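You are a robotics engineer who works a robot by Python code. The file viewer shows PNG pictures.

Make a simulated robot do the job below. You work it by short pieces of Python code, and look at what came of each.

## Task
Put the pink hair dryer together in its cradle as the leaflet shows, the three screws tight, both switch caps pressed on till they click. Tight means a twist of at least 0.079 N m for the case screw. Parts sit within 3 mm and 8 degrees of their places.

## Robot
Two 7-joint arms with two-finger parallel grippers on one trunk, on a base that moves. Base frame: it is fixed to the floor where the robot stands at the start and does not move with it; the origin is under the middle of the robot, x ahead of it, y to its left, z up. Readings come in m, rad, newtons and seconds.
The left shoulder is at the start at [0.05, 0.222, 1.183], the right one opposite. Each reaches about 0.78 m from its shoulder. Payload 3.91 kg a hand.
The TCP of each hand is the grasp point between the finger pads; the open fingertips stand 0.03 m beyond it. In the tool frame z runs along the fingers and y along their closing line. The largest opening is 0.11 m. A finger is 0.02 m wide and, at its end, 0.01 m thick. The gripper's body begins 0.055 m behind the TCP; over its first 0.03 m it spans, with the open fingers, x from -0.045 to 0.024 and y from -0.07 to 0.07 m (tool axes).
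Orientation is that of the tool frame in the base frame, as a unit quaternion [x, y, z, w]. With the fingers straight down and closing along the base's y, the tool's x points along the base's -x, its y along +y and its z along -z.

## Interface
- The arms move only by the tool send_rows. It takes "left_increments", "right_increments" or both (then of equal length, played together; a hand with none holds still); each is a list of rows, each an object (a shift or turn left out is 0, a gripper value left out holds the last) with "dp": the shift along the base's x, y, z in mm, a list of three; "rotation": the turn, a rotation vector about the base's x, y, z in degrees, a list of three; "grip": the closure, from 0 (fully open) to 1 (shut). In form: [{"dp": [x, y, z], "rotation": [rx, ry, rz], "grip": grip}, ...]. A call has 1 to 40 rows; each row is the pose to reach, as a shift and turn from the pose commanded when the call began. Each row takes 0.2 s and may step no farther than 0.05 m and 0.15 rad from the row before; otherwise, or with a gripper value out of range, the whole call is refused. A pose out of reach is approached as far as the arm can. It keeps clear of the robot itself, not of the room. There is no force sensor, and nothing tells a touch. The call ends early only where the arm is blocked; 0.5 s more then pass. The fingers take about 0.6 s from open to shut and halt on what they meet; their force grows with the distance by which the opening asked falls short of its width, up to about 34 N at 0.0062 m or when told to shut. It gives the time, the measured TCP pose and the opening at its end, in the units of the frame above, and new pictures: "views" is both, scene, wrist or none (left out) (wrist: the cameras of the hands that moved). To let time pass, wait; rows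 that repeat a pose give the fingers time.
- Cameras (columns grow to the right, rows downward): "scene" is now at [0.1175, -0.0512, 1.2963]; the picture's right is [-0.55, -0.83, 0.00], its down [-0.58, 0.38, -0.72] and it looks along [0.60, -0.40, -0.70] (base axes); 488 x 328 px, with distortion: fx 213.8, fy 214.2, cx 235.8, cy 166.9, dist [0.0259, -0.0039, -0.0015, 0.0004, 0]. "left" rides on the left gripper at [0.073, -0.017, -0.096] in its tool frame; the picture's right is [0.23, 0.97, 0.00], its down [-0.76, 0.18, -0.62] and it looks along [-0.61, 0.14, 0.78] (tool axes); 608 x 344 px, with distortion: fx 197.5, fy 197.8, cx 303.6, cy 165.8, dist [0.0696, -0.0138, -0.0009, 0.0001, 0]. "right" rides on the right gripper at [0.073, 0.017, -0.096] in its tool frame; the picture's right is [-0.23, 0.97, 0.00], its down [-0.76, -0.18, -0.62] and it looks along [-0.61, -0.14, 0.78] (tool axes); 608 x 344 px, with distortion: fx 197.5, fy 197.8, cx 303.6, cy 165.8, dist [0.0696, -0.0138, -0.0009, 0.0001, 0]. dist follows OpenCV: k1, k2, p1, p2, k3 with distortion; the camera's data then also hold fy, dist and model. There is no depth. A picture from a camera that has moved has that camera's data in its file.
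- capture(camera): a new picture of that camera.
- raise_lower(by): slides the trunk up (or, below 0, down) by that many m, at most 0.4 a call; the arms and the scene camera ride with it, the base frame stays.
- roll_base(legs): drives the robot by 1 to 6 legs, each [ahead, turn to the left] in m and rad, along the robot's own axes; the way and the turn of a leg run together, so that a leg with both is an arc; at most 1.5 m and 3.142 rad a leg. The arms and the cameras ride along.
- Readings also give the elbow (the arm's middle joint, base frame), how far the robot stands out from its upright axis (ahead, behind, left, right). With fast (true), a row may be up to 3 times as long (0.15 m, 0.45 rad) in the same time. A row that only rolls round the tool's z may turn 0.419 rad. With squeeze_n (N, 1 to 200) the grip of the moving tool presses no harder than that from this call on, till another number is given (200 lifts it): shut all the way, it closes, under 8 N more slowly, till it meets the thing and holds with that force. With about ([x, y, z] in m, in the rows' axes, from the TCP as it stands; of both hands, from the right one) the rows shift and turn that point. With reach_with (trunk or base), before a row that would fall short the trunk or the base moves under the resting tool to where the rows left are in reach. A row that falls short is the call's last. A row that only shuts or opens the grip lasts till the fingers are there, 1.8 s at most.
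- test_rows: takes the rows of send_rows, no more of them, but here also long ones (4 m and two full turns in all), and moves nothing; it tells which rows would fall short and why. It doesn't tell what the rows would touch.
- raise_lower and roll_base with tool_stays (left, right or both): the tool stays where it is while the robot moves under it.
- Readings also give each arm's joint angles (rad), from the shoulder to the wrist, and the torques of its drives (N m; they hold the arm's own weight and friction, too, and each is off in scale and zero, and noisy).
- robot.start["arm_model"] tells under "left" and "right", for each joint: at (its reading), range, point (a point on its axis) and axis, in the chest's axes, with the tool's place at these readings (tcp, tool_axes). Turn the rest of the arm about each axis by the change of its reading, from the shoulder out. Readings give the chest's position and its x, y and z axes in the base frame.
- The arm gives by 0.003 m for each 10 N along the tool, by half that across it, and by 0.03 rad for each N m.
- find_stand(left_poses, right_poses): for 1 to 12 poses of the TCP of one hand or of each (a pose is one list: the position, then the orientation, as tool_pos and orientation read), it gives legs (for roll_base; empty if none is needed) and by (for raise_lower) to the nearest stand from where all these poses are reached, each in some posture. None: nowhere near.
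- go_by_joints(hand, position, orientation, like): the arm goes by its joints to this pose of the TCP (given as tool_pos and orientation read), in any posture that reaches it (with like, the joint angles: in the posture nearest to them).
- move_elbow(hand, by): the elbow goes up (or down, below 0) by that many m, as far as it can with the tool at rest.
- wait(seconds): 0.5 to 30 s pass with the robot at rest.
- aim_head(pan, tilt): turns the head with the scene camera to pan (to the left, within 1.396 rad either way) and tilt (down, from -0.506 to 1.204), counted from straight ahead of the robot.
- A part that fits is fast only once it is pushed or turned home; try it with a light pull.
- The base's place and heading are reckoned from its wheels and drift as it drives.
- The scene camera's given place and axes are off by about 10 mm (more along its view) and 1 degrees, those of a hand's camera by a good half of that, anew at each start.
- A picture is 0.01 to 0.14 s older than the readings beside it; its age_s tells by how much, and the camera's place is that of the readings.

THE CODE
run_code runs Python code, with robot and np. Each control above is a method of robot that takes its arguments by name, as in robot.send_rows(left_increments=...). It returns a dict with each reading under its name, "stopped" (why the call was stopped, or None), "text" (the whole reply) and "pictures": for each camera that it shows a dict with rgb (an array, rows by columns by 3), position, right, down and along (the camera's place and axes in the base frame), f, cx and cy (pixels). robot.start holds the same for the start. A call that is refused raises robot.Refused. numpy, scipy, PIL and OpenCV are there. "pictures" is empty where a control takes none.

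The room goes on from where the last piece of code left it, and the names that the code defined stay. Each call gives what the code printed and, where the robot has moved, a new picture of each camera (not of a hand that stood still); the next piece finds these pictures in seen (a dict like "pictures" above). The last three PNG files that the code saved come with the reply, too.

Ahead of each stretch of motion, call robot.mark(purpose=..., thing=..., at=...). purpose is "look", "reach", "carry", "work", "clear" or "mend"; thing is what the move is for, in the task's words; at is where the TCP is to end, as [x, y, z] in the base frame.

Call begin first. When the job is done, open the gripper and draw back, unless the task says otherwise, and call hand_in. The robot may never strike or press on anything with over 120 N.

Request:
begin()

```text
The code runs in /workdir/runs/start0.
time_s: 0.0
left_tool_pos: [0.3965, -0.0709, 1.0756]
left_orientation: [0.0, 1.0, 0.0, 0.0]
left_width: 0.1099
left_joint angles: [1.679, 0.023, -1.422, 1.466, 1.663, -1.731, 1.461]
left_joint torques: [11.3, 0.52, 5.37, -0.74, 0.09, -0.09, 0.02]
left_elbow: [0.3445, 0.2115, 1.2174]
right_tool_pos: [0.0576, -0.5706, 1.169]
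right_orientation: [0.0, 1.0, -0.001, -0.001]
right_width: 0.1098
right_joint angles: [2.229, 0.421, 1.112, 1.82, 0.962, 1.555, 0.764]
right_joint torques: [4.7, -5.83, -4.72, -3.33, -0.05, 0.0, 0.03]
right_elbow: [0.2543, -0.3614, 1.3524]
trunk travel left (down, up): [-0.425, 0.057]
robot x, y, heading: [0.0011, 0.0005, 0.007]
stands out: [0.442, 0.293, 0.293, 0.641]
chest position: [-0.0004, -0.0004, 1.1826]
chest axes: [[1.0, 0.0, 0.0], [0.0, 1.0, 0.0], [0.0, 0.0, 1.0]]
head pan, tilt: [-0.585, 0.77]
at 0 s; pictures: scene, right, left
```

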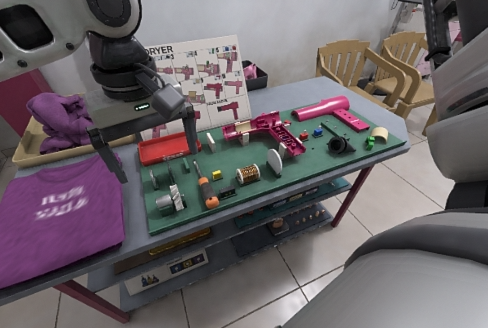

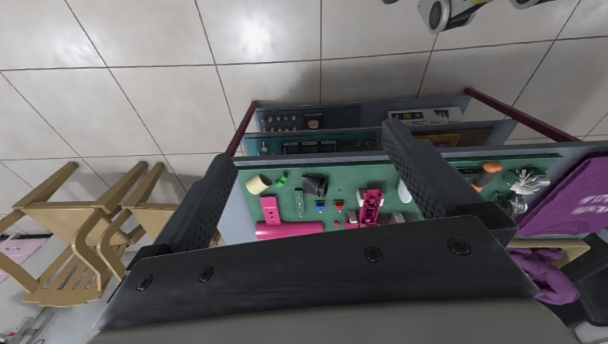

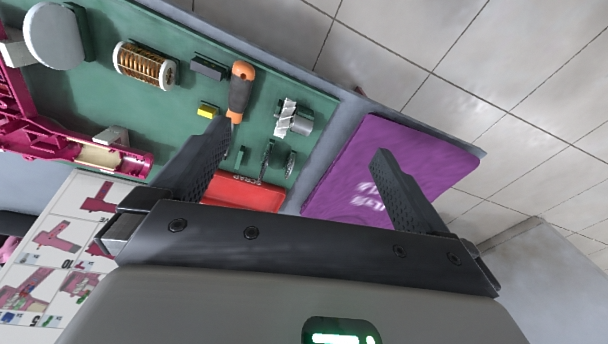

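```python
import numpy as np, cv2
from PIL import Image
print(robot.start.keys())
print(robot.start['arm_model'])
for k,v in robot.start['pictures'].items():
    print(k,{a:b for a,b in v.items() if a!='rgb'})
def save(img,name,s=3,box=None):
    if box is not None:
        x0,y0,x1,y1=box; img=img[y0:y1,x0:x1]
    im=cv2.resize(img,None,fx=s,fy=s,interpolation=cv2.INTER_CUBIC)
    Image.fromarray(im).save(name)
P=robot.start['pictures']
save(P['scene']['rgb'],'a.png',5,(120,20,420,250))
save(P['left']['rgb'],'b.png',4,(0,0,350,344))
save(P['right']['rgb'],'c.png',4,(220,130,570,260))
print([m for m in dir(robot) if not m.startswith('_')])
```

```text
dict_keys(['stopped', 'text', 'time_s', 'left_tool_pos', 'left_orientation', 'left_width', 'left_joint angles', 'left_joint torques', 'left_elbow', 'right_tool_pos', 'right_orientation', 'right_width', 'right_joint angles', 'right_joint torques', 'right_elbow', 'trunk travel left (down, up)', 'robot x, y, heading', 'stands out', 'chest position', 'chest axes', 'head pan, tilt', 'pictures', 'arm_model'])
{'left': {'at': [1.67901, 0.02269, -1.42297, 1.46643, 1.664, -1.73067, 1.45997], 'range': [[-1.15192, 2.96706], [-0.40143, 2.56563], [-2.56563, 2.56563], [0.03491, 2.51327], [-2.86234, 2.86234], [-2.00713, 2.00713], [-3.00197, 3.00197]], 'point': [[0.05, 0.1578, 0.0], [0.05, 0.2222, 0.0], [0.1387, 0.2243, 0.0096], [0.3459, 0.2092, 0.0351], [0.3758, 0.1213, 0.0516], [0.3973, -0.0708, 0.0828], [0.3973, -0.0708, 0.0278]], 'axis': [[0.0, -1.0, 0.0], [-0.1079, 0.0, 0.9942], [-0.9939, -0.0227, -0.1079], [0.1101, -0.1472, -0.983], [-0.11, 0.9811, -0.1592], [-0.9938, -0.1114, 0.0001], [0.0001, 0.0, 1.0]], 'slides': [False, False, False, False, False, False, False], 'tcp': [0.3973, -0.0708, -0.1072], 'tool_axes': [[-1.0, -0.0008, 0.0001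], [-0.0008, 1.0, 0.0], [-0.0001, 0.0, -1.0]]}, 'right': {'at': [2.22931, 0.41975, 1.11195, 1.82038, 0.96098, 1.55544, 0.76515], 'range': [[-1.15192, 2.96706], [-0.40143, 2.56563], [-2.56563, 2.56563], [0.03491, 2.51327], [-2.86234, 2.86234], [-2.00713, 2.00713], [-3.00197, 3.00197]], 'point': [[0.05, -0.1578, 0.0], [0.05, -0.2222, 0.0], [0.1145, -0.2586, 0.0499], [0.2537, -0.3599, 0.1688], [0.1985, -0.4357, 0.1789], [0.0573, -0.5713, 0.1759], [0.0573, -0.5713, 0.1209]], 'axis': [[0.0, -1.0, 0.0], [0.6119, 0.0, -0.7909], [0.7223, -0.4076, 0.5588], [0.4058, -0.4045, -0.8196], [-0.7211, -0.6926, -0.0152], [0.6927, -0.7212, 0.0002], [0.0, -0.0002, -1.0]], 'slides': [False, False, False, False, False, False, False], 'tcp': [0.0573, -0.5714, -0.0141], 'tool_axes': [[-1.0, -0.0001, 0.0], [-0.0001, 1.0, -0.0002], [0.0, -0.0002, -1.0]]}}
scene {'position': array([ 0.1175, -0.0512,  1.2963]), 'right': array([-0.5514, -0.8342,  0.    ]), 'down': array([-0.5805,  0.3837, -0.7182]), 'along': array([ 0.5991, -0.396 , -0.6959]), 'f': 213.8, 'cx': 235.8, 'cy': 166.9, 'fy': 214.2, 'dist': array([ 0.0259, -0.0039, -0.0015,  0.0004,  0.    ]), 'model': 'radial', 'age_s': 0.023}
right {'position': array([-0.0149, -0.5531,  1.2629]), 'right': array([ 2.279e-01,  9.737e-01, -7.000e-04]), 'down': array([ 0.7618, -0.1779,  0.623 ]), 'along': array([ 0.6065, -0.1425, -0.7823]), 'f': 197.5, 'cx': 303.6, 'cy': 165.8, 'fy': 197.8, 'dist': array([ 0.0696, -0.0138, -0.0009,  0.0001,  0.    ]), 'model': 'radial', 'age_s': 0.035}
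left {'position': array([ 0.3252, -0.088 ,  1.172 ]), 'right': array([-2.273e-01,  9.739e-01,  1.000e-04]), 'down': array([0.7613, 0.1776, 0.6236]), 'along': array([ 0.6073,  0.1418, -0.7817]), 'f': 197.5, 'cx': 303.6, 'cy': 165.8, 'fy': 197.8, 'dist': array([ 0.0696, -0.0138, -0.0009,  0.0001,  0.    ]), 'model': 'radial', 'age_s': 0.018}
['Refused', 'start']
at 0 s; pictures: a.png, b.png, c.png
```

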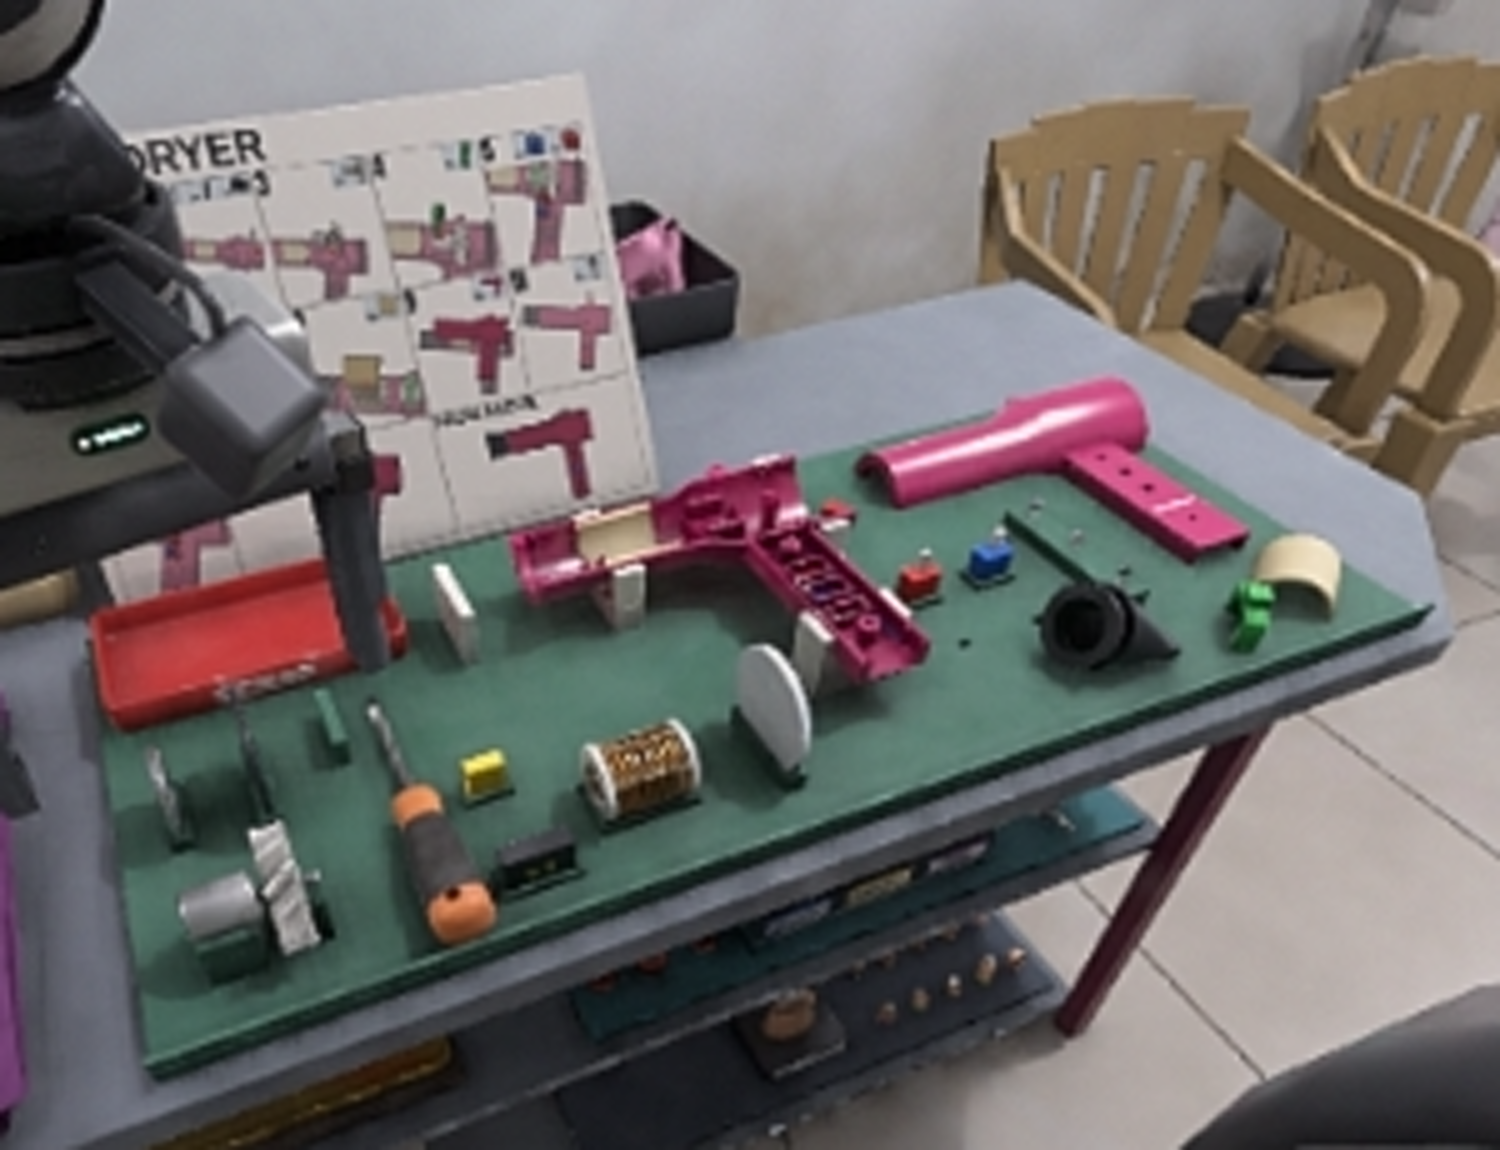

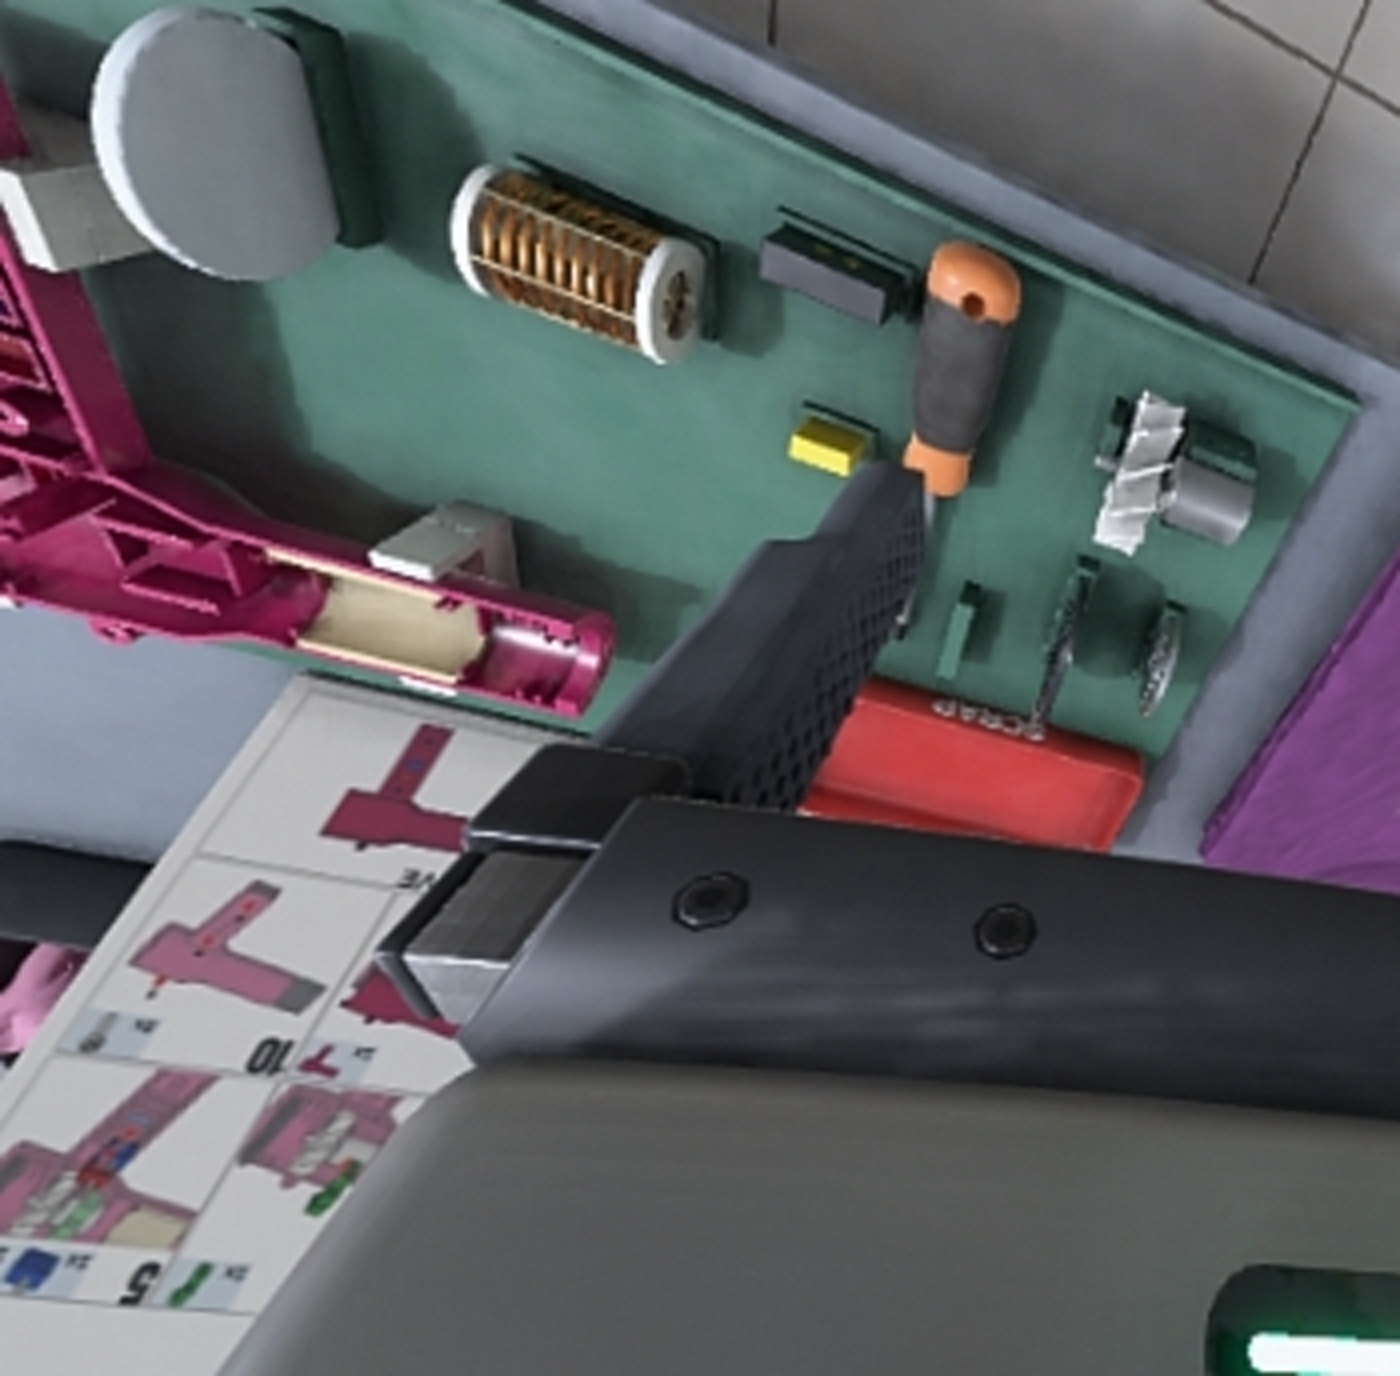

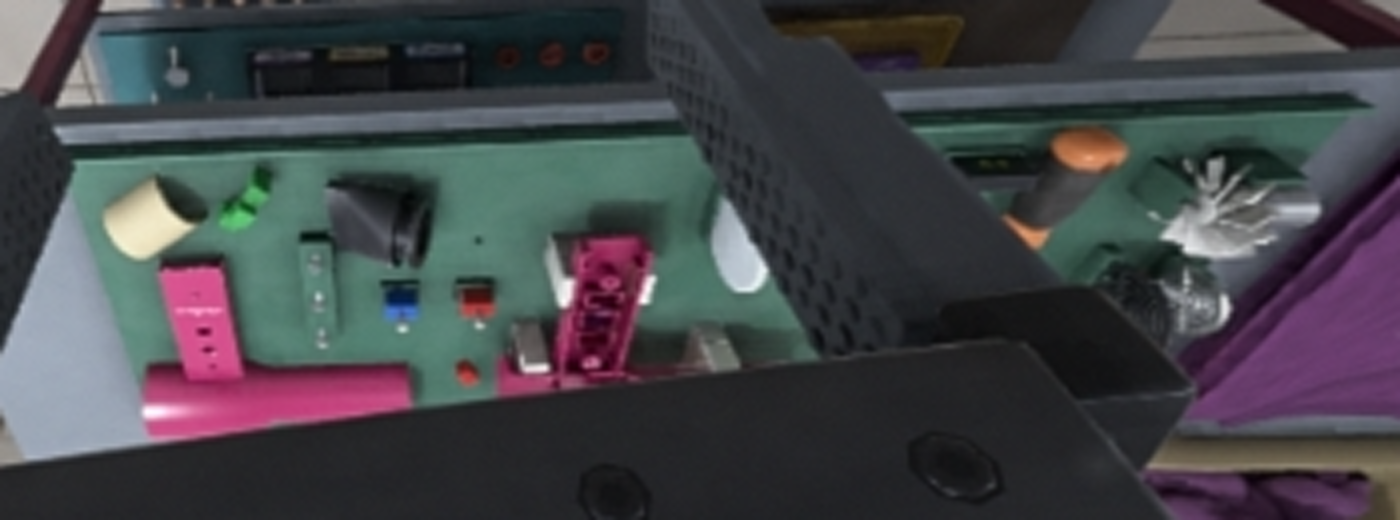

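```python
from scipy.spatial.transform import Rotation as Rot
np.set_printoptions(precision=4,suppress=True,linewidth=150)
def Kof(p): return np.array([[p['f'],0,p['cx']],[0,p.get('fy',p['f']),p['cy']],[0,0,1.]])
def Rof(p): return np.stack([p['right'],p['down'],p['along']],1)
def ray(p,uv):
    n=cv2.undistortPointsIter(np.array([[uv]],float),Kof(p),np.array(p['dist'],float),None,None,(3,50,1e-9))[0,0]
    d=Rof(p)@np.array([n[0],n[1],1.]); return np.array(p['position'],float),d/np.linalg.norm(d)
def proj(p,X):
    X=np.atleast_2d(np.array(X,float)); c=(X-p['position'])@Rof(p)
    uv,_=cv2.projectPoints(c,np.zeros(3),np.zeros(3),Kof(p),np.array(p['dist'],float)); return uv[:,0]
def onz(p,uv,z):
    o,d=ray(p,uv); return o+d*(z-o[2])/d[2]
def tri(obs):
    A=np.zeros((3,3));b=np.zeros(3)
    for p,uv in obs:
        o,d=ray(p,uv);M=np.eye(3)-np.outer(d,d);A+=M;b+=M@o
    X=np.linalg.solve(A,b)
    return X,[np.round(proj(p,X)[0]-uv,1) for p,uv in obs]
S=lambda x,y:(120+(x+.5)/5-.5,20+(y+.5)/5-.5)
L=lambda x,y:((x+.5)/4-.5,(y+.5)/4-.5)
Rr=lambda x,y:(220+(x+.5)/4-.5,130+(y+.5)/4-.5)
print('mat near-left',tri([(P['scene'],S(152,1065)),(P['left'],L(1358,405)),(P['right'],Rr(1370,105))]))
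print('yellow',tri([(P['scene'],S(484,762)),(P['left'],L(823,452))]))
print('red sw',tri([(P['scene'],S(920,578)),(P['right'],Rr(477,303))]))
print('blue sw',tri([(P['scene'],S(990,558)),(P['right'],Rr(402,305))]))
print('leaflet BR',tri([(P['scene'],S(660,490)),(P['left'],L(303,678))]))
```

```text
mat near-left (array([ 0.4255, -0.0147,  0.852 ]), [array([-4. ,  3.6]), array([-5.4, -3.6]), array([0.4, 2.9])])
yellow (array([ 0.4863, -0.2191,  0.8796]), [array([-4. ,  2.6]), array([-9.7, -1.5])])
red sw (array([ 0.4742, -0.5576,  0.871 ]), [array([0.4, 2.6]), array([0. , 2.9])])
blue sw (array([ 0.4644, -0.6138,  0.8706]), [array([0.4, 2.6]), array([-0.,  3.])])
leaflet BR (array([ 0.7984, -0.5871,  0.7626]), [array([-0.3,  2.2]), array([-4.3,  2.8])])
at 0 s; pictures: none, as the robot has not moved
```

```python
for n,uv in dict(matNL=S(152,1065),matNR=S(1432,608),matFL=S(95,620),cradle=S(750,545),nose=S(525,570),handle_end=S(895,665),tabedge1=S(500,1020),tabedge2=S(1445,635),shell=S(1130,420),leafBR=S(660,490),leafBL=S(110,600)).items():
    print(n,onz(P['scene'],uv,0.85))
for n,uv in dict(matNL=Rr(1370,105),matNR=Rr(70,160),e1=Rr(1390,70),e2=Rr(60,125)).items():
    print('R',n,onz(P['right'],uv,0.85))
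for n,uv in dict(matNL=L(1358,405),mat2=L(510,0),e1=L(1400,378),e2=L(620,0),matFL=L(1160,750)).items():
    print('L',n,onz(P['left'],uv,0.85))
for n,uv in dict(leg=(334,226),chair=(405,150),legL=(125,320)).items(): print(n,onz(P['scene'],uv,0))
save(P['scene']['rgb'],'a.png',3)
save(P['right']['rgb'],'b.png',2.5)
```

```text
matNL [ 0.4305 -0.0247  0.85  ]
matNR [ 0.289  -0.8498  0.85  ]
matFL [ 0.775  -0.0946  0.85  ]
cradle [ 0.6014 -0.5197  0.85  ]
nose [ 0.6659 -0.3658  0.85  ]
handle_end [ 0.4454 -0.5096  0.85  ]
tabedge1 [ 0.363  -0.1677  0.85  ]
tabedge2 [ 0.2693 -0.8273  0.85  ]
shell [ 0.5659 -0.9072  0.85  ]
leafBR [ 0.6988 -0.5097  0.85  ]
leafBL [ 0.7918 -0.1093  0.85  ]
R matNL [ 0.4175 -0.0174  0.85  ]
R matNR [ 0.2774 -0.8058  0.85  ]
R e1 [ 0.3913 -0.0198  0.85  ]
R e2 [ 0.2486 -0.7993  0.85  ]
L matNL [ 0.4297 -0.0037  0.85  ]
L mat2 [ 0.3758 -0.2936  0.85  ]
L e1 [0.4158 0.0089 0.85  ]
L e2 [ 0.3675 -0.2624  0.85  ]
L matFL [ 0.6431 -0.0465  0.85  ]
leg [ 0.3907 -1.0255  0.    ]
chair [ 0.5505 -2.2271  0.    ]
legL [0.6256 0.2732 0.    ]
at 0 s; pictures: a.png, b.png
```

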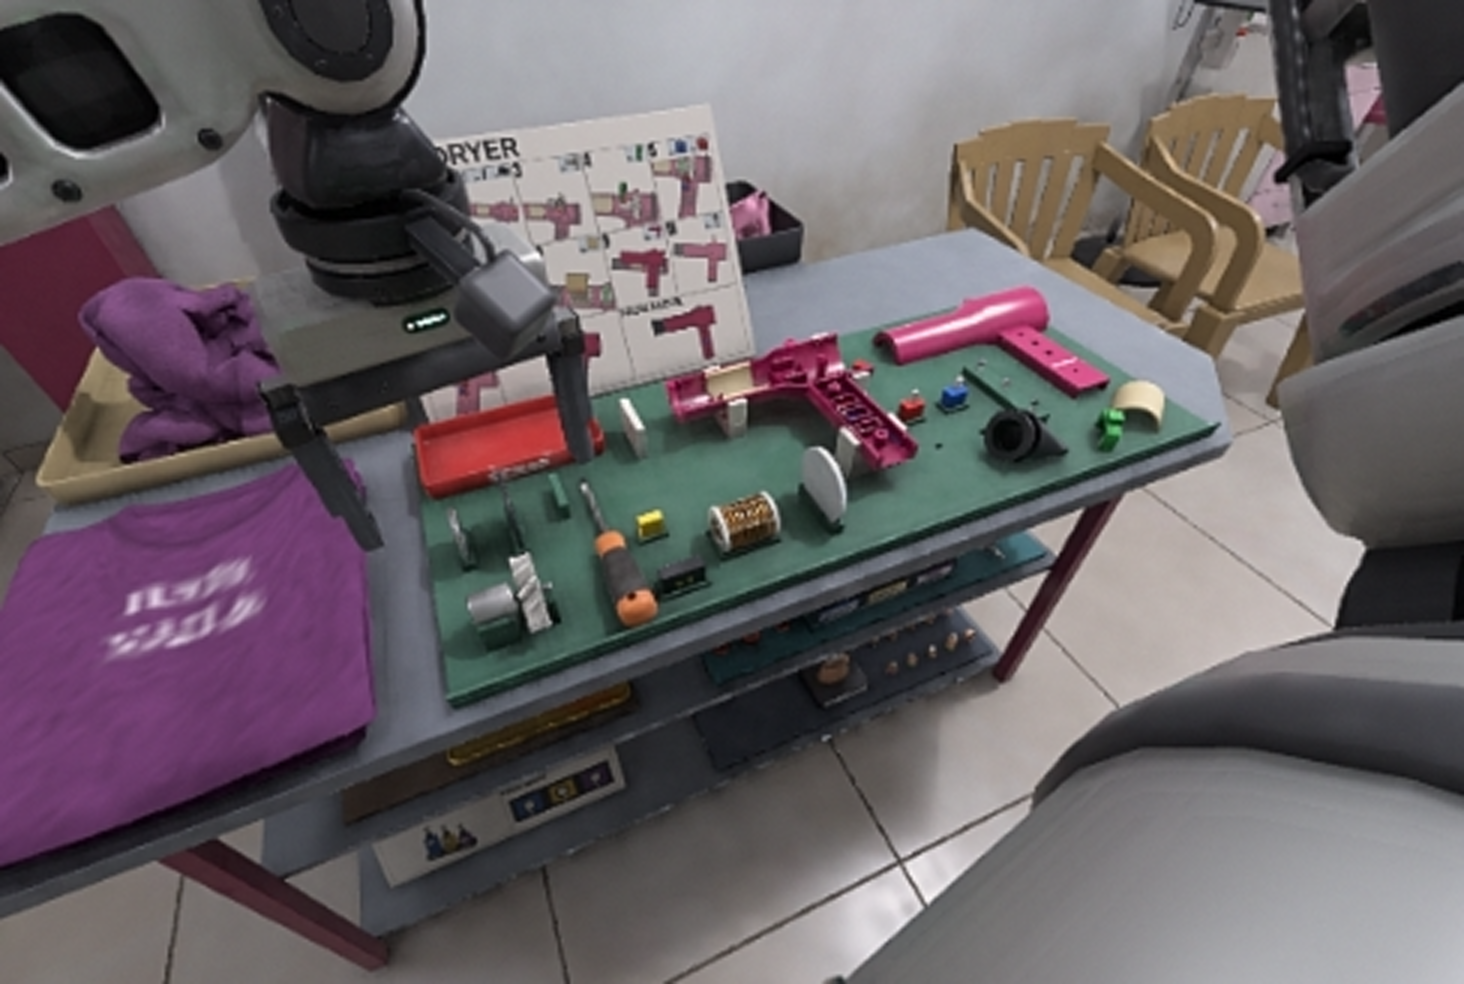

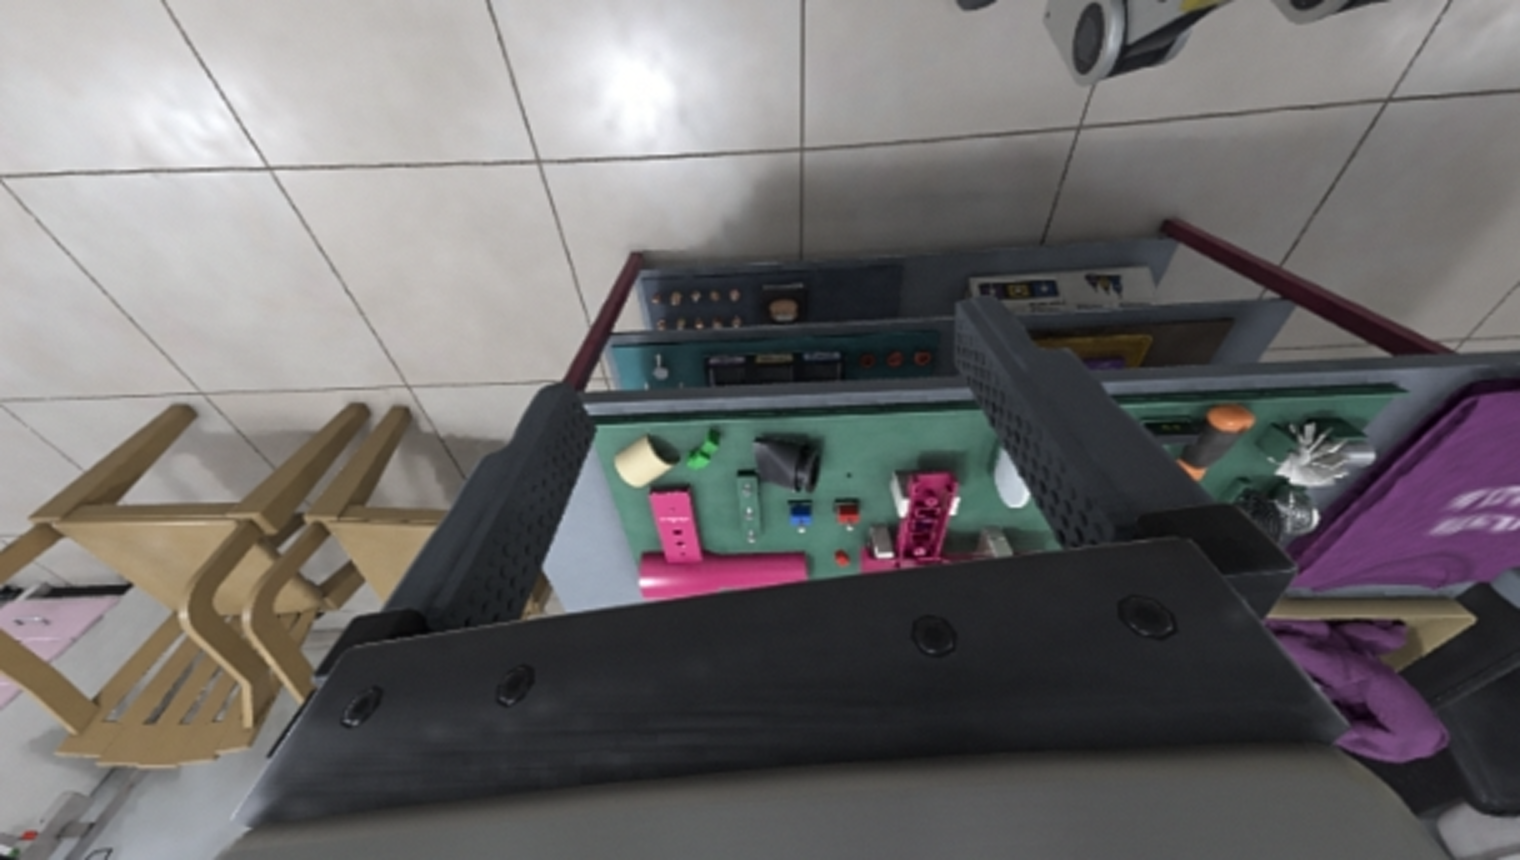

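```python
import pickle,os
LOG=[]  # all pictures with readings
last=robot.start
cmd={h:[np.array(last[h+'_tool_pos'],float),Rot.from_quat(last[h+'_orientation'])] for h in('left','right')}
grip={'left':0.,'right':0.}
def sync(r,hs=('left','right')):
    for h in hs: cmd[h]=[np.array(r[h+'_tool_pos'],float),Rot.from_quat(r[h+'_orientation'])]
DOWN=Rot.from_quat([0,1,0,0])
def path(p0,R0,wps,v=0.18,w=0.55,nmin=2):
    # smooth path through waypoints [(p,R)], rounded corners, eased ends
    ps=[np.array(p0,float)]+[np.array(a[0],float) for a in wps]; Rs=[R0]+[a[1] for a in wps]
    T=[max(np.linalg.norm(ps[i+1]-ps[i])/(wps[i][2] if len(wps[i])>2 else v),(Rs[i+1]*Rs[i].inv()).magnitude()/w,1e-4) for i in range(len(wps))]
    return ps,Rs,np.concatenate([[0],np.cumsum(T)])
def ease(n):
    k=np.arange(1,n+1); wgt=np.minimum(1,np.minimum(k,n+1-k)/2.5); return np.cumsum(wgt)/wgt.sum(),wgt.sum()
def sample(pa,s):
    ps,Rs,T=pa; t=s*T[-1]; i=min(np.searchsorted(T,t,side='right')-1,len(T)-2); a=(t-T[i])/(T[i+1]-T[i])
    return ps[i]+a*(ps[i+1]-ps[i]),Rot.from_rotvec(a*(Rs[i+1]*Rs[i].inv()).as_rotvec())*Rs[i]
def mkrows(tg,g=None,v=0.18,w=0.55,nmin=2):
    pas={h:path(*cmd[h],wp,v,w) for h,wp in tg.items()}
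    T=max(p[2][-1] for p in pas.values()); n=nmin
    while ease(n)[1]*0.2<T and n<40: n+=1
    ss=ease(n)[0]; out={}
    for h,pa in pas.items():
        rows=[]
        for s in ss:
            p,R=sample(pa,min(s,1)); row={'dp':((p-cmd[h][0])*1000).tolist(),'rotation':np.degrees((R*cmd[h][1].inv()).as_rotvec()).tolist()}
            if g and h in g: row['grip']=float(grip[h]+(g[h]-grip[h])*min(1,s*1.5))
            rows.append(row)
        out[h+'_increments']=rows
    return out
def rep(r,hs=('left','right')):
    print('t',r['time_s'],'stopped',r['stopped'])
    for h in hs:
        e=np.array(r[h+'_tool_pos'])-cmd[h][0]; er=np.degrees((Rot.from_quat(r[h+'_orientation'])*cmd[h][1].inv()).as_rotvec())
        print(h,r[h+'_tool_pos'],'err mm',np.round(e*1000,1),'deg',np.round(er,2),'w',r[h+'_width'],'q',r[h+'_joint angles'],'elb',r[h+'_elbow'])
def go(tg,g=None,v=0.18,w=0.55,nmin=2,**kw):
    global last
    rows=mkrows(tg,g,v,w,nmin); r=robot.send_rows(**rows,**kw); last=r
    for h in tg: cmd[h]=[np.array(tg[h][-1][0],float),tg[h][-1][1]]
    if g: grip.update(g)
    rep(r,tuple(tg))
    if r['stopped']: print(r['text'])
    return r
def test(tg,**kw):
    r=robot.test_rows(**mkrows(tg,**kw)); print(r['text'])
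print(onz(P['right'],(256,102),0),onz(P['right'],(467,90),0))
tg={'left':[((0.36,0.17,1.12),DOWN)],'right':[((0.36,-0.23,1.12),DOWN)]}
test(tg)
robot.mark(purpose='reach',thing='hands to travel pose for the bench',at=[0.36,-0.23,1.12])
r=go(tg)
r=robot.aim_head(pan=-1.39,tilt=0.7); print(r['text'])
```

```text
[ 0.3834 -0.9624  0.    ] [0.62   0.3126 0.    ]
right hand would fall short: row 10, 11, 12, 13, 14, 15 (row 10: joint 2, 6 at its end (1 is at the shoulder); short by 0.032 m and 0.0 rad; another posture of the arm reaches the last pose; with reach_with the robot looks for a place from which the rows are in reach)
t 2.5 stopped None
left [0.3709, 0.0936, 1.107] err mm [ 10.9 -76.4 -13. ] deg [-0.11  0.    0.  ] w 0.1099 q [1.735, 0.576, -1.372, 1.943, 1.808, -1.785, 1.405] elb [0.3044, 0.3675, 1.2298]
right [0.2442, -0.3613, 1.1377] err mm [-115.8 -131.3   17.7] deg [-0.11  0.11  0.  ] w 0.1098 q [1.587, -0.415, 0.97, 2.286, 1.133, 2.005, 1.168] elb [0.3271, -0.1169, 1.1991]
time_s: 4.0
left_tool_pos: [0.3718, 0.0947, 1.1065]
left_orientation: [0.0, 1.0, 0.0, 0.0]
left_width: 0.1099
left_joint angles: [1.735, 0.576, -1.372, 1.939, 1.808, -1.785, 1.405]
left_joint torques: [9.84, -0.58, 4.96, -1.49, 0.09, -0.13, 0.04]
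left_elbow: [0.3044, 0.3675, 1.2298]
right_tool_pos: [0.2441, -0.3615, 1.138]
right_orientation: [0.0, 1.0, -0.001, -0.001]
right_width: 0.1098
right_joint angles: [1.587, -0.414, 0.97, 2.286, 1.131, 2.005, 1.166]
right_joint torques: [10.18, -0.38, -3.84, -2.02, -0.03, 0.0, 0.04]
right_elbow: [0.3285, -0.1176, 1.2022]
trunk travel left (down, up): [-0.425, 0.057]
robot x, y, heading: [0.0011, 0.0005, 0.007]
stands out: [0.417, 0.293, 0.43, 0.432]
chest position: [-0.0002, -0.0005, 1.1838]
chest axes: [[1.0, 0.0, 0.0], [0.0, 1.0, 0.0], [0.0, 0.0, 1.0]]
head pan, tilt: [-1.389, 0.7]
at 4 s; pictures: scene, right, left
```

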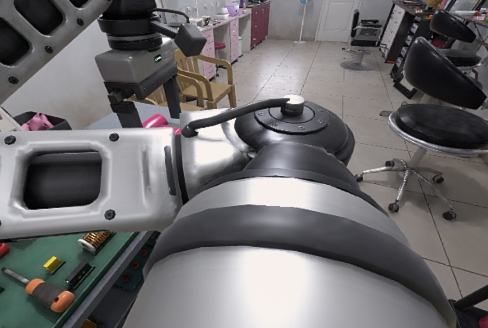

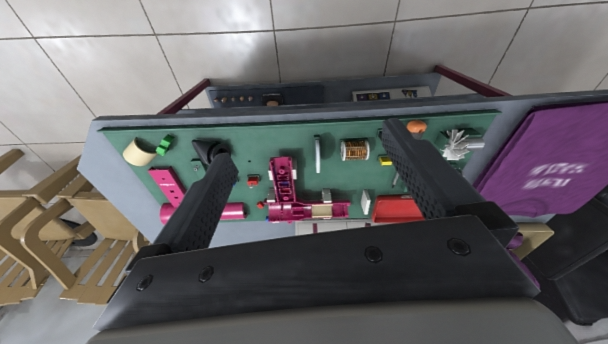

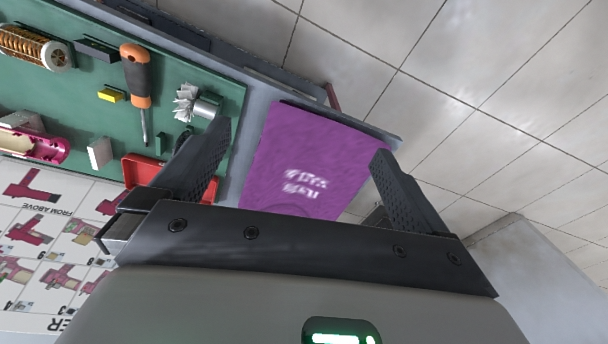

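```python
sync(r); last=r
print('chair',onz(seen['scene'],(390,208),0),onz(seen['scene'],(445,215),0),onz(seen['scene'],(390,125),0.55),onz(seen['scene'],(470,160),0.55))
AM=robot.start['arm_model']
def fk(h,q,full=False):
    m=AM[h]; R=np.eye(3); t=np.zeros(3); pts=[];axs=[]
    for i in range(7):
        a=np.array(m['axis'][i]);a=a/np.linalg.norm(a);p=np.array(m['point'][i])
        pts.append(R@p+t);axs.append(R@a)
        Ri=Rot.from_rotvec(a*(q[i]-m['at'][i])).as_matrix()
        t=R@(p-Ri@p)+t; R=R@Ri
    X=R@np.array(m['tcp'])+t; Rt=R@np.array(m['tool_axes']).T
    return (X,Rt,np.array(pts),np.array(axs)) if full else (X,Rt)
def chest(r=None):
    r=r or last; return np.array(r['chest position']),np.array(r['chest axes']).T
from scipy.optimize import least_squares
def ik(h,p,R,q0,ch=None,wq=0.002):
    c,C=ch or chest(); pl=C.T@(np.array(p)-c); Rl=C.T@R.as_matrix(); rg=np.array(AM[h]['range']); q0=np.clip(q0,rg[:,0]+.021,rg[:,1]-.021)
    def f(q):
        X,Rt=fk(h,q); return np.concatenate([X-pl,0.2*Rot.from_matrix(Rt@Rl.T).as_rotvec(),wq*(q-q0)])
    s=least_squares(f,q0,bounds=(rg[:,0]+.02,rg[:,1]-.02)); return s.x,np.linalg.norm(s.fun[:6])
for h in('left','right'):
    X,Rt,pts,axs=fk(h,last[h+'_joint angles'],True); print(X+chest()[0],last[h+'_tool_pos']); print(pts); print(np.linalg.norm(np.diff(pts,axis=0),axis=1))
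rng=np.random.default_rng(0)
def postures(h,p,R,n=25,ch=None):
    rg=np.array(AM[h]['range']); out=[]
    for i in range(n):
        q,e=ik(h,p,R,rng.uniform(rg[:,0],rg[:,1]),ch,wq=1e-4)
        if e<1e-3: out.append(q)
    out.sort(key=lambda q:(np.sign(q[5]),q[2]))
    for q in out: print(np.round(q,2),'elb',np.round(fk(h,q,True)[2][3],2),'margin',np.round(np.min(np.minimum(q-rg[:,0],rg[:,1]-q)),2))
    return out
o=postures('right',(0.45,-0.1,0.95),DOWN)
```

```text
chair [-0.9057 -1.349   0.    ] [-1.2706 -1.3523  0.    ] [-0.7574 -1.6124  0.55  ] [-1.0431 -1.2633  0.55  ]
[0.372  0.0941 1.1064] [0.3718, 0.0947, 1.1065]
[[0.05   0.1578 0.    ]
 [0.05   0.2222 0.    ]
 [0.1238 0.2709 0.0122]
 [0.3061 0.3679 0.0464]
 [0.3402 0.2834 0.0707]
 [0.3722 0.0948 0.1126]
 [0.3722 0.0947 0.0576]]
[0.0644 0.0892 0.2093 0.0943 0.1958 0.055 ]
[ 0.2438 -0.3622  1.1386] [0.2441, -0.3615, 1.138]
[[ 0.05   -0.1578  0.    ]
 [ 0.05   -0.2222  0.    ]
 [ 0.1318 -0.1863  0.0013]
 [ 0.3289 -0.1177  0.0158]
 [ 0.3141 -0.1983  0.0624]
 [ 0.2442 -0.3616  0.1448]
 [ 0.2442 -0.3616  0.0898]]
[0.0644 0.0893 0.2092 0.0943 0.1958 0.055 ]
[ 1.15  0.47 -1.16  1.68  1.21 -1.81  1.09] elb [ 0.3  -0.34 -0.1 ] margin 0.2
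[ 1.1   0.45 -1.09  1.68  1.16 -1.86  1.07] elb [ 0.3  -0.33 -0.12] margin 0.15
[ 0.97  0.37 -0.91  1.68  1.01 -1.99  1.  ] elb [ 0.29 -0.32 -0.15] margin 0.02
[ 0.97  0.37 -0.9   1.68  1.01 -1.99  1.  ] elb [ 0.29 -0.31 -0.15] margin 0.02
[ 0.97  0.37 -0.9   1.68  1.01 -1.99  1.  ] elb [ 0.29 -0.31 -0.15] margin 0.02
[ 0.97  0.37 -0.9   1.68  1.01 -1.99  1.  ] elb [ 0.29 -0.31 -0.15] margin 0.02
[ 1.76  0.47 -1.97  1.68 -1.43  1.25 -1.99] elb [ 0.32 -0.34  0.04] margin 0.6
[ 1.44  0.53 -1.54  1.68 -1.69  1.55 -1.99] elb [ 0.32 -0.35 -0.03] margin 0.46
[ 1.32  0.52 -1.39  1.68 -1.78  1.65 -2.01] elb [ 0.31 -0.35 -0.06] margin 0.36
[ 0.97  0.37 -0.9   1.68 -2.13  1.99 -2.15] elb [ 0.29 -0.31 -0.15] margin 0.02
at 4 s; pictures: none, as the robot has not moved
```

```python
LOG.append(dict(seen))
robot.mark(purpose='reach',thing='stand in front of the hair dryer cradle',at=[0.40,-0.65,1.12])
r=robot.roll_base(legs=[[0,-1.437],[0.367,0]]); print(r['text']); last=r; sync(r)
c,C=chest()
Rb=Rot.from_matrix(C)
pt=c+C@np.array([0.36,-0.23,-0.08])
q,e=ik('right',pt,Rb*DOWN,np.array([1.75,0.6,-1.6,1.9,1.65,-1.6,1.2])); print(q,e,pt)
```

```text
time_s: 10.0
left_tool_pos: [0.1898, -0.7186, 1.1061]
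left_orientation: [0.659, 0.752, 0.0, 0.001]
left_width: 0.1099
left_joint angles: [1.735, 0.574, -1.372, 1.941, 1.808, -1.787, 1.405]
left_joint torques: [10.05, -0.22, 4.85, -1.37, -0.01, -0.08, 0.1]
left_elbow: [0.4497, -0.6198, 1.2304]
right_tool_pos: [-0.2803, -0.6522, 1.139]
right_orientation: [0.659, 0.752, 0.0, 0.0]
right_width: 0.1098
right_joint angles: [1.587, -0.414, 0.97, 2.286, 1.131, 2.005, 1.166]
right_joint torques: [10.87, -0.3, -3.65, -1.85, 0.01, 0.02, -0.01]
right_elbow: [-0.0263, -0.7053, 1.201]
trunk travel left (down, up): [-0.426, 0.056]
robot x, y, heading: [0.0474, -0.3655, -1.44]
stands out: [0.416, 0.293, 0.43, 0.432]
chest position: [0.0477, -0.3623, 1.1834]
chest axes: [[0.1312, -0.9914, 0.0008], [0.9914, 0.1312, 0.0], [-0.0001, 0.0008, 1.0]]
head pan, tilt: [-1.389, 0.7]
[ 1.8575  1.0415 -1.5071  2.0883  1.8545 -1.7661  1.0794] 1.1515382248972679e-05 [-0.1331 -0.7494  1.1037]
at 10 s; pictures: scene, right, left
```

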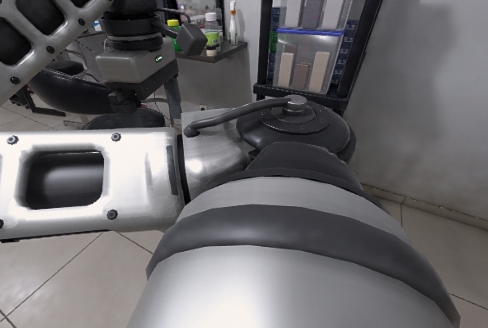

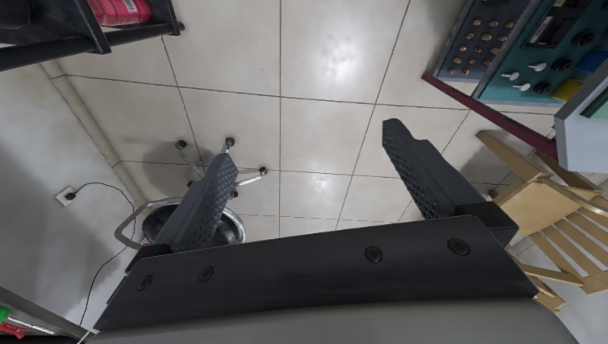

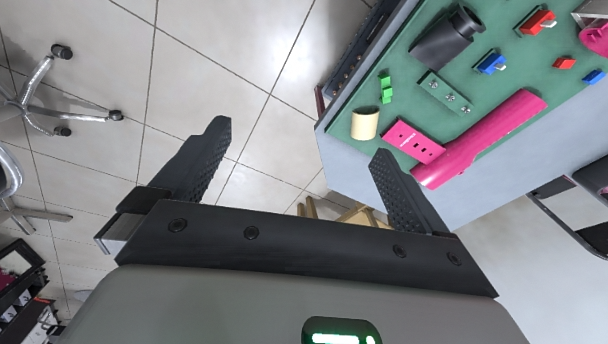

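```python
LOG.append(dict(seen))
print('trolley wheel',onz(seen['right'],(180,28),0))
for z in (0.5,0.8,1.0): print(z,onz(seen['right'],(105,48),z),onz(seen['scene'],(345,105),z),onz(seen['scene'],(255,95),z))
q0=np.array(last['right_joint angles'])
for a in np.linspace(0,1,9):
    X,Rt,pts,axs=fk('right',q0+(q-q0)*a,True); print(c+C@X,c+C@pts[3],c+C@pts[5])
save(seen['left']['rgb'],'a.png',5,(330,0,608,200))
```

```text
trolley wheel [-0.897  -0.6245  0.    ]
0.5 [-0.8954 -0.6389  0.5   ] [-2.0344 -0.0774  0.5   ] [-2.0216 -0.8812  0.5   ]
0.8 [-0.6409 -0.6138  0.8   ] [-1.2902 -0.2098  0.8   ] [-1.2822 -0.7136  0.8   ]
1.0 [-0.4712 -0.5971  1.    ] [-0.7941 -0.298   1.    ] [-0.7893 -0.602   1.    ]
[-0.2789 -0.6517  1.1384] [-0.0258 -0.7038  1.1995] [-0.2788 -0.6517  1.3284]
[-0.397  -0.6056  1.2537] [-0.0719 -0.7224  1.2141] [-0.2674 -0.6074  1.3926]
[-0.4119 -0.5117  1.4192] [-0.1194 -0.7323  1.2273] [-0.2318 -0.5695  1.4375]
[-0.2916 -0.4299  1.5569] [-0.1675 -0.7342  1.2382] [-0.1811 -0.5507  1.4606]
[-0.0929 -0.4312  1.5987] [-0.2156 -0.7285  1.2457] [-0.1285 -0.5584  1.4621]
[ 0.0716 -0.5312  1.5257] [-0.2628 -0.7153  1.2493] [-0.0887 -0.5922  1.4438]
[ 0.1119 -0.6695  1.3744] [-0.3084 -0.6949  1.2485] [-0.0734 -0.6444  1.4082]
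[ 0.0213 -0.7575  1.2128] [-0.3512 -0.6671  1.2428] [-0.0886 -0.7019  1.3575]
[-0.1331 -0.7495  1.1037] [-0.3896 -0.6323  1.2322] [-0.133  -0.7493  1.2937]
at 10 s; pictures: a.png
```

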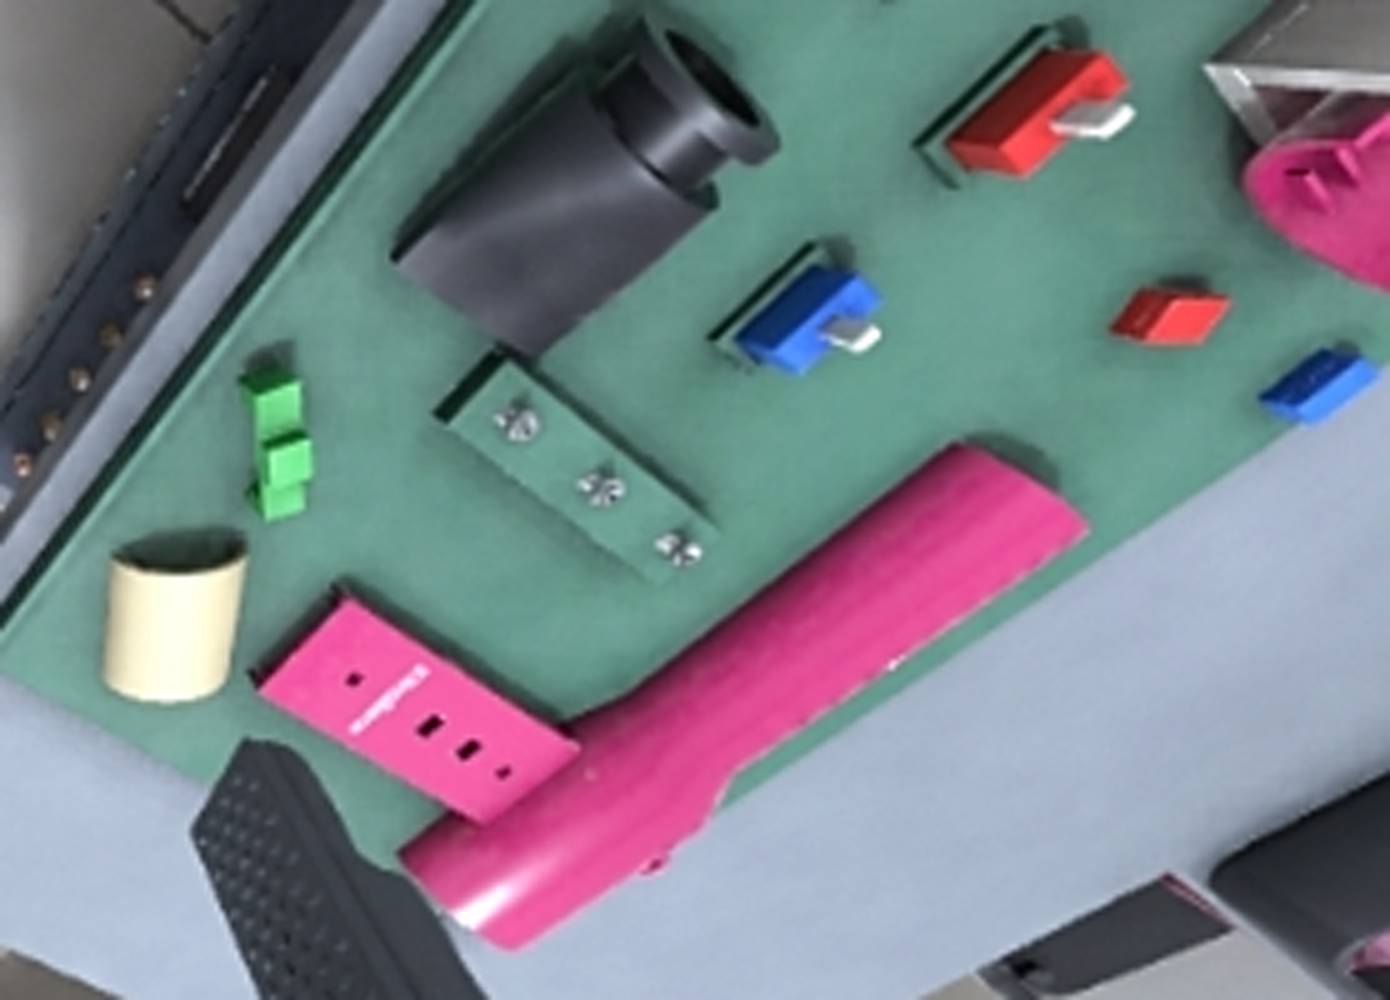

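```python
pt=c+C@np.array([0.36,-0.27,-0.06])
q,e=ik('right',pt,Rb*DOWN,np.array([1.8,0.9,-1.6,2.0,1.7,-1.6,1.2])); print(q,e,pt)
robot.mark(purpose='reach',thing='right arm to its working posture',at=pt.tolist())
try:
    r=robot.go_by_joints(hand='right',position=pt.tolist(),orientation=(Rb*DOWN).as_quat().tolist(),like=q.tolist()); print(r['text']); last=r; sync(r)
except robot.Refused as ex: print('refused',ex)
```

```text
[ 1.9193  1.1387 -1.5136  2.0447  1.8788 -1.8317  0.951 ] 9.681489390446548e-06 [-0.1727 -0.7547  1.1237]
refused it found no way there; nothing moved
at 10 s; pictures: scene
```

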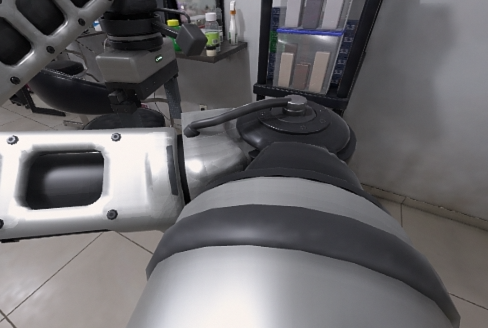

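```python
for off in ([0.36,-0.27,-0.06],[0.42,-0.27,-0.08],[0.45,-0.25,-0.1]):
    pt=c+C@np.array(off)
    q,e=ik('right',pt,Rb*DOWN,np.array([1.9,0.9,-1.7,2.0,-1.3,1.6,-2.1])); print(q,e,pt)
    for a in np.linspace(0,1,7):
        X,Rt,pts,axs=fk('right',q0+(q-q0)*a,True); print('  ',X,pts[3],Rt[:,2])
```

```text
[ 2.0265  1.1383 -1.6397  2.0448 -1.2394  1.7879 -2.2053] 6.371974828934043e-06 [-0.1727 -0.7547  1.1237]
   [ 0.244  -0.3617 -0.0452] [ 0.3289 -0.1177  0.0158] [-0.001  -0.0001 -1.    ]
   [ 0.1478 -0.3699  0.0511] [ 0.3429 -0.1863  0.0436] [-0.1776 -0.2035 -0.9628]
   [ 0.0731 -0.297   0.109 ] [ 0.3386 -0.255   0.0676] [-0.3788 -0.1776 -0.9083]
   [ 0.0757 -0.1906  0.1182] [ 0.3184 -0.3215  0.084 ] [-0.4435  0.0152 -0.8962]
   [ 0.1625 -0.1255  0.0859] [ 0.2839 -0.384   0.0898] [-0.3151  0.188  -0.9303]
   [ 0.2822 -0.154   0.024 ] [ 0.2367 -0.4396  0.0828] [-0.1063  0.1834 -0.9773]
   [ 0.36 -0.27 -0.06] [ 0.1789 -0.484   0.0616] [-0. -0. -1.]
[ 1.9563  1.0151 -1.6935  1.8296 -1.3218  1.7173 -2.3211] 8.529359297978618e-06 [-0.1649 -0.8142  1.1037]
   [ 0.244  -0.3617 -0.0452] [ 0.3289 -0.1177  0.0158] [-0.001  -0.0001 -1.    ]
   [ 0.1518 -0.3703  0.0594] [ 0.3425 -0.1801  0.0402] [-0.2254 -0.2252 -0.9479]
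   [ 0.0783 -0.291   0.1301] [ 0.3412 -0.2424  0.061 ] [-0.4805 -0.1908 -0.856 ]
   [ 0.0862 -0.1693  0.1452] [ 0.3268 -0.3035  0.0755] [-0.5736  0.0549 -0.8173]
   [ 0.1892 -0.0908  0.1039] [ 0.3002 -0.3625  0.0816] [-0.4173  0.2829 -0.8636]
   [ 0.3309 -0.1244  0.022 ] [ 0.2618 -0.4173  0.0778] [-0.144   0.2705 -0.9519]
   [ 0.42 -0.27 -0.08] [ 0.212  -0.4645  0.0631] [ 0. -0. -1.]
[ 1.9033  0.9082 -1.7191  1.7272 -1.3522  1.653  -2.3287] 1.1209636546376226e-05 [-0.1411 -0.8413  1.0838]
   [ 0.244  -0.3617 -0.0452] [ 0.3289 -0.1177  0.0158] [-0.001  -0.0001 -1.    ]
   [ 0.1548 -0.3703  0.0634] [ 0.342  -0.1748  0.0376] [-0.2513 -0.2431 -0.9369]
   [ 0.0821 -0.2877  0.1413] [ 0.3428 -0.2317  0.0559] [-0.5365 -0.2128 -0.8166]
   [ 0.0904 -0.1562  0.1588] [ 0.3327 -0.2879  0.0687] [-0.6515  0.057  -0.7565]
   [ 0.1984 -0.0656  0.1095] [ 0.3122 -0.3432  0.0746] [-0.4892  0.3194 -0.8116]
   [ 0.3506 -0.0945  0.0125] [ 0.281  -0.3963  0.0725] [-0.1815  0.3132 -0.9322]
   [ 0.45 -0.25 -0.1 ] [ 0.2388 -0.4446  0.0621] [ 0. -0. -1.]
at 10 s; pictures: none, as the robot has not moved
```

```python
ok=False
for off,tilt in (([0.45,-0.25,-0.08],0),([0.50,-0.30,-0.08],0),([0.50,-0.25,-0.06],25),([0.42,-0.35,-0.08],0),([0.55,-0.3,-0.04],40)):
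    pt=c+C@np.array(off); Rt=Rb*Rot.from_euler('y',-tilt,degrees=True)*DOWN
    q,e=ik('right',pt,Rt,np.array([1.8,0.8,-1.6,1.7,1.7,-1.5,1.0])); print(off,tilt,q,e)
    robot.mark(purpose='reach',thing='right arm to its working posture',at=pt.tolist())
    try:
        r=robot.go_by_joints(hand='right',position=pt.tolist(),orientation=Rt.as_quat().tolist(),like=q.tolist()); print(r['text']); last=r; sync(r); ok=True; break
    except robot.Refused as ex: print('refused',ex)
```

```text
[0.45, -0.25, -0.08] 0 [ 1.8691  0.9009 -1.6111  1.7038  1.7814 -1.7372  0.8168] 6.941571309469637e-06
refused it found no way there; nothing moved
[0.5, -0.3, -0.08] 0 [ 1.8502  0.8634 -1.6317  1.4226  1.7287 -1.7472  0.5677] 1.955371549578577e-05
refused it found no way there; nothing moved
[0.5, -0.25, -0.06] 25 [ 1.8877  0.9701 -1.5992  1.8367  1.4718 -1.4663  0.8727] 8.525078596219763e-06
refused it found no way there; nothing moved
[0.42, -0.35, -0.08] 0 [ 1.8834  1.1751 -1.6005  1.7477  1.7375 -1.8034  0.5903] 1.2468291420830899e-05
time_s: 18.9
left_tool_pos: [0.1888, -0.7193, 1.1058]
left_orientation: [0.659, 0.752, 0.0, 0.001]
left_width: 0.1099
left_joint angles: [1.737, 0.574, -1.37, 1.939, 1.81, -1.789, 1.405]
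left_joint torques: [10.25, -0.19, 4.93, -1.52, 0.1, -0.11, 0.03]
left_elbow: [0.4506, -0.6222, 1.2316]
right_tool_pos: [-0.2441, -0.8261, 1.1054]
right_orientation: [0.66, 0.751, -0.002, -0.001]
right_width: 0.1098
right_joint angles: [1.81, 1.175, -1.504, 1.754, 1.714, -1.836, 0.604]
right_joint torques: [10.24, -2.53, 5.78, -0.57, 0.01, 0.04, 0.02]
right_elbow: [-0.4153, -0.6031, 1.2147]
trunk travel left (down, up): [-0.426, 0.056]
robot x, y, heading: [0.0474, -0.3632, -1.437]
stands out: [0.466, 0.293, 0.43, 0.551]
chest position: [0.047, -0.3637, 1.1825]
chest axes: [[0.1312, -0.9914, 0.0], [0.9914, 0.1312, 0.0], [0.0, 0.0, 1.0]]
head pan, tilt: [-1.389, 0.7]
at 19 s; pictures: scene, right
```

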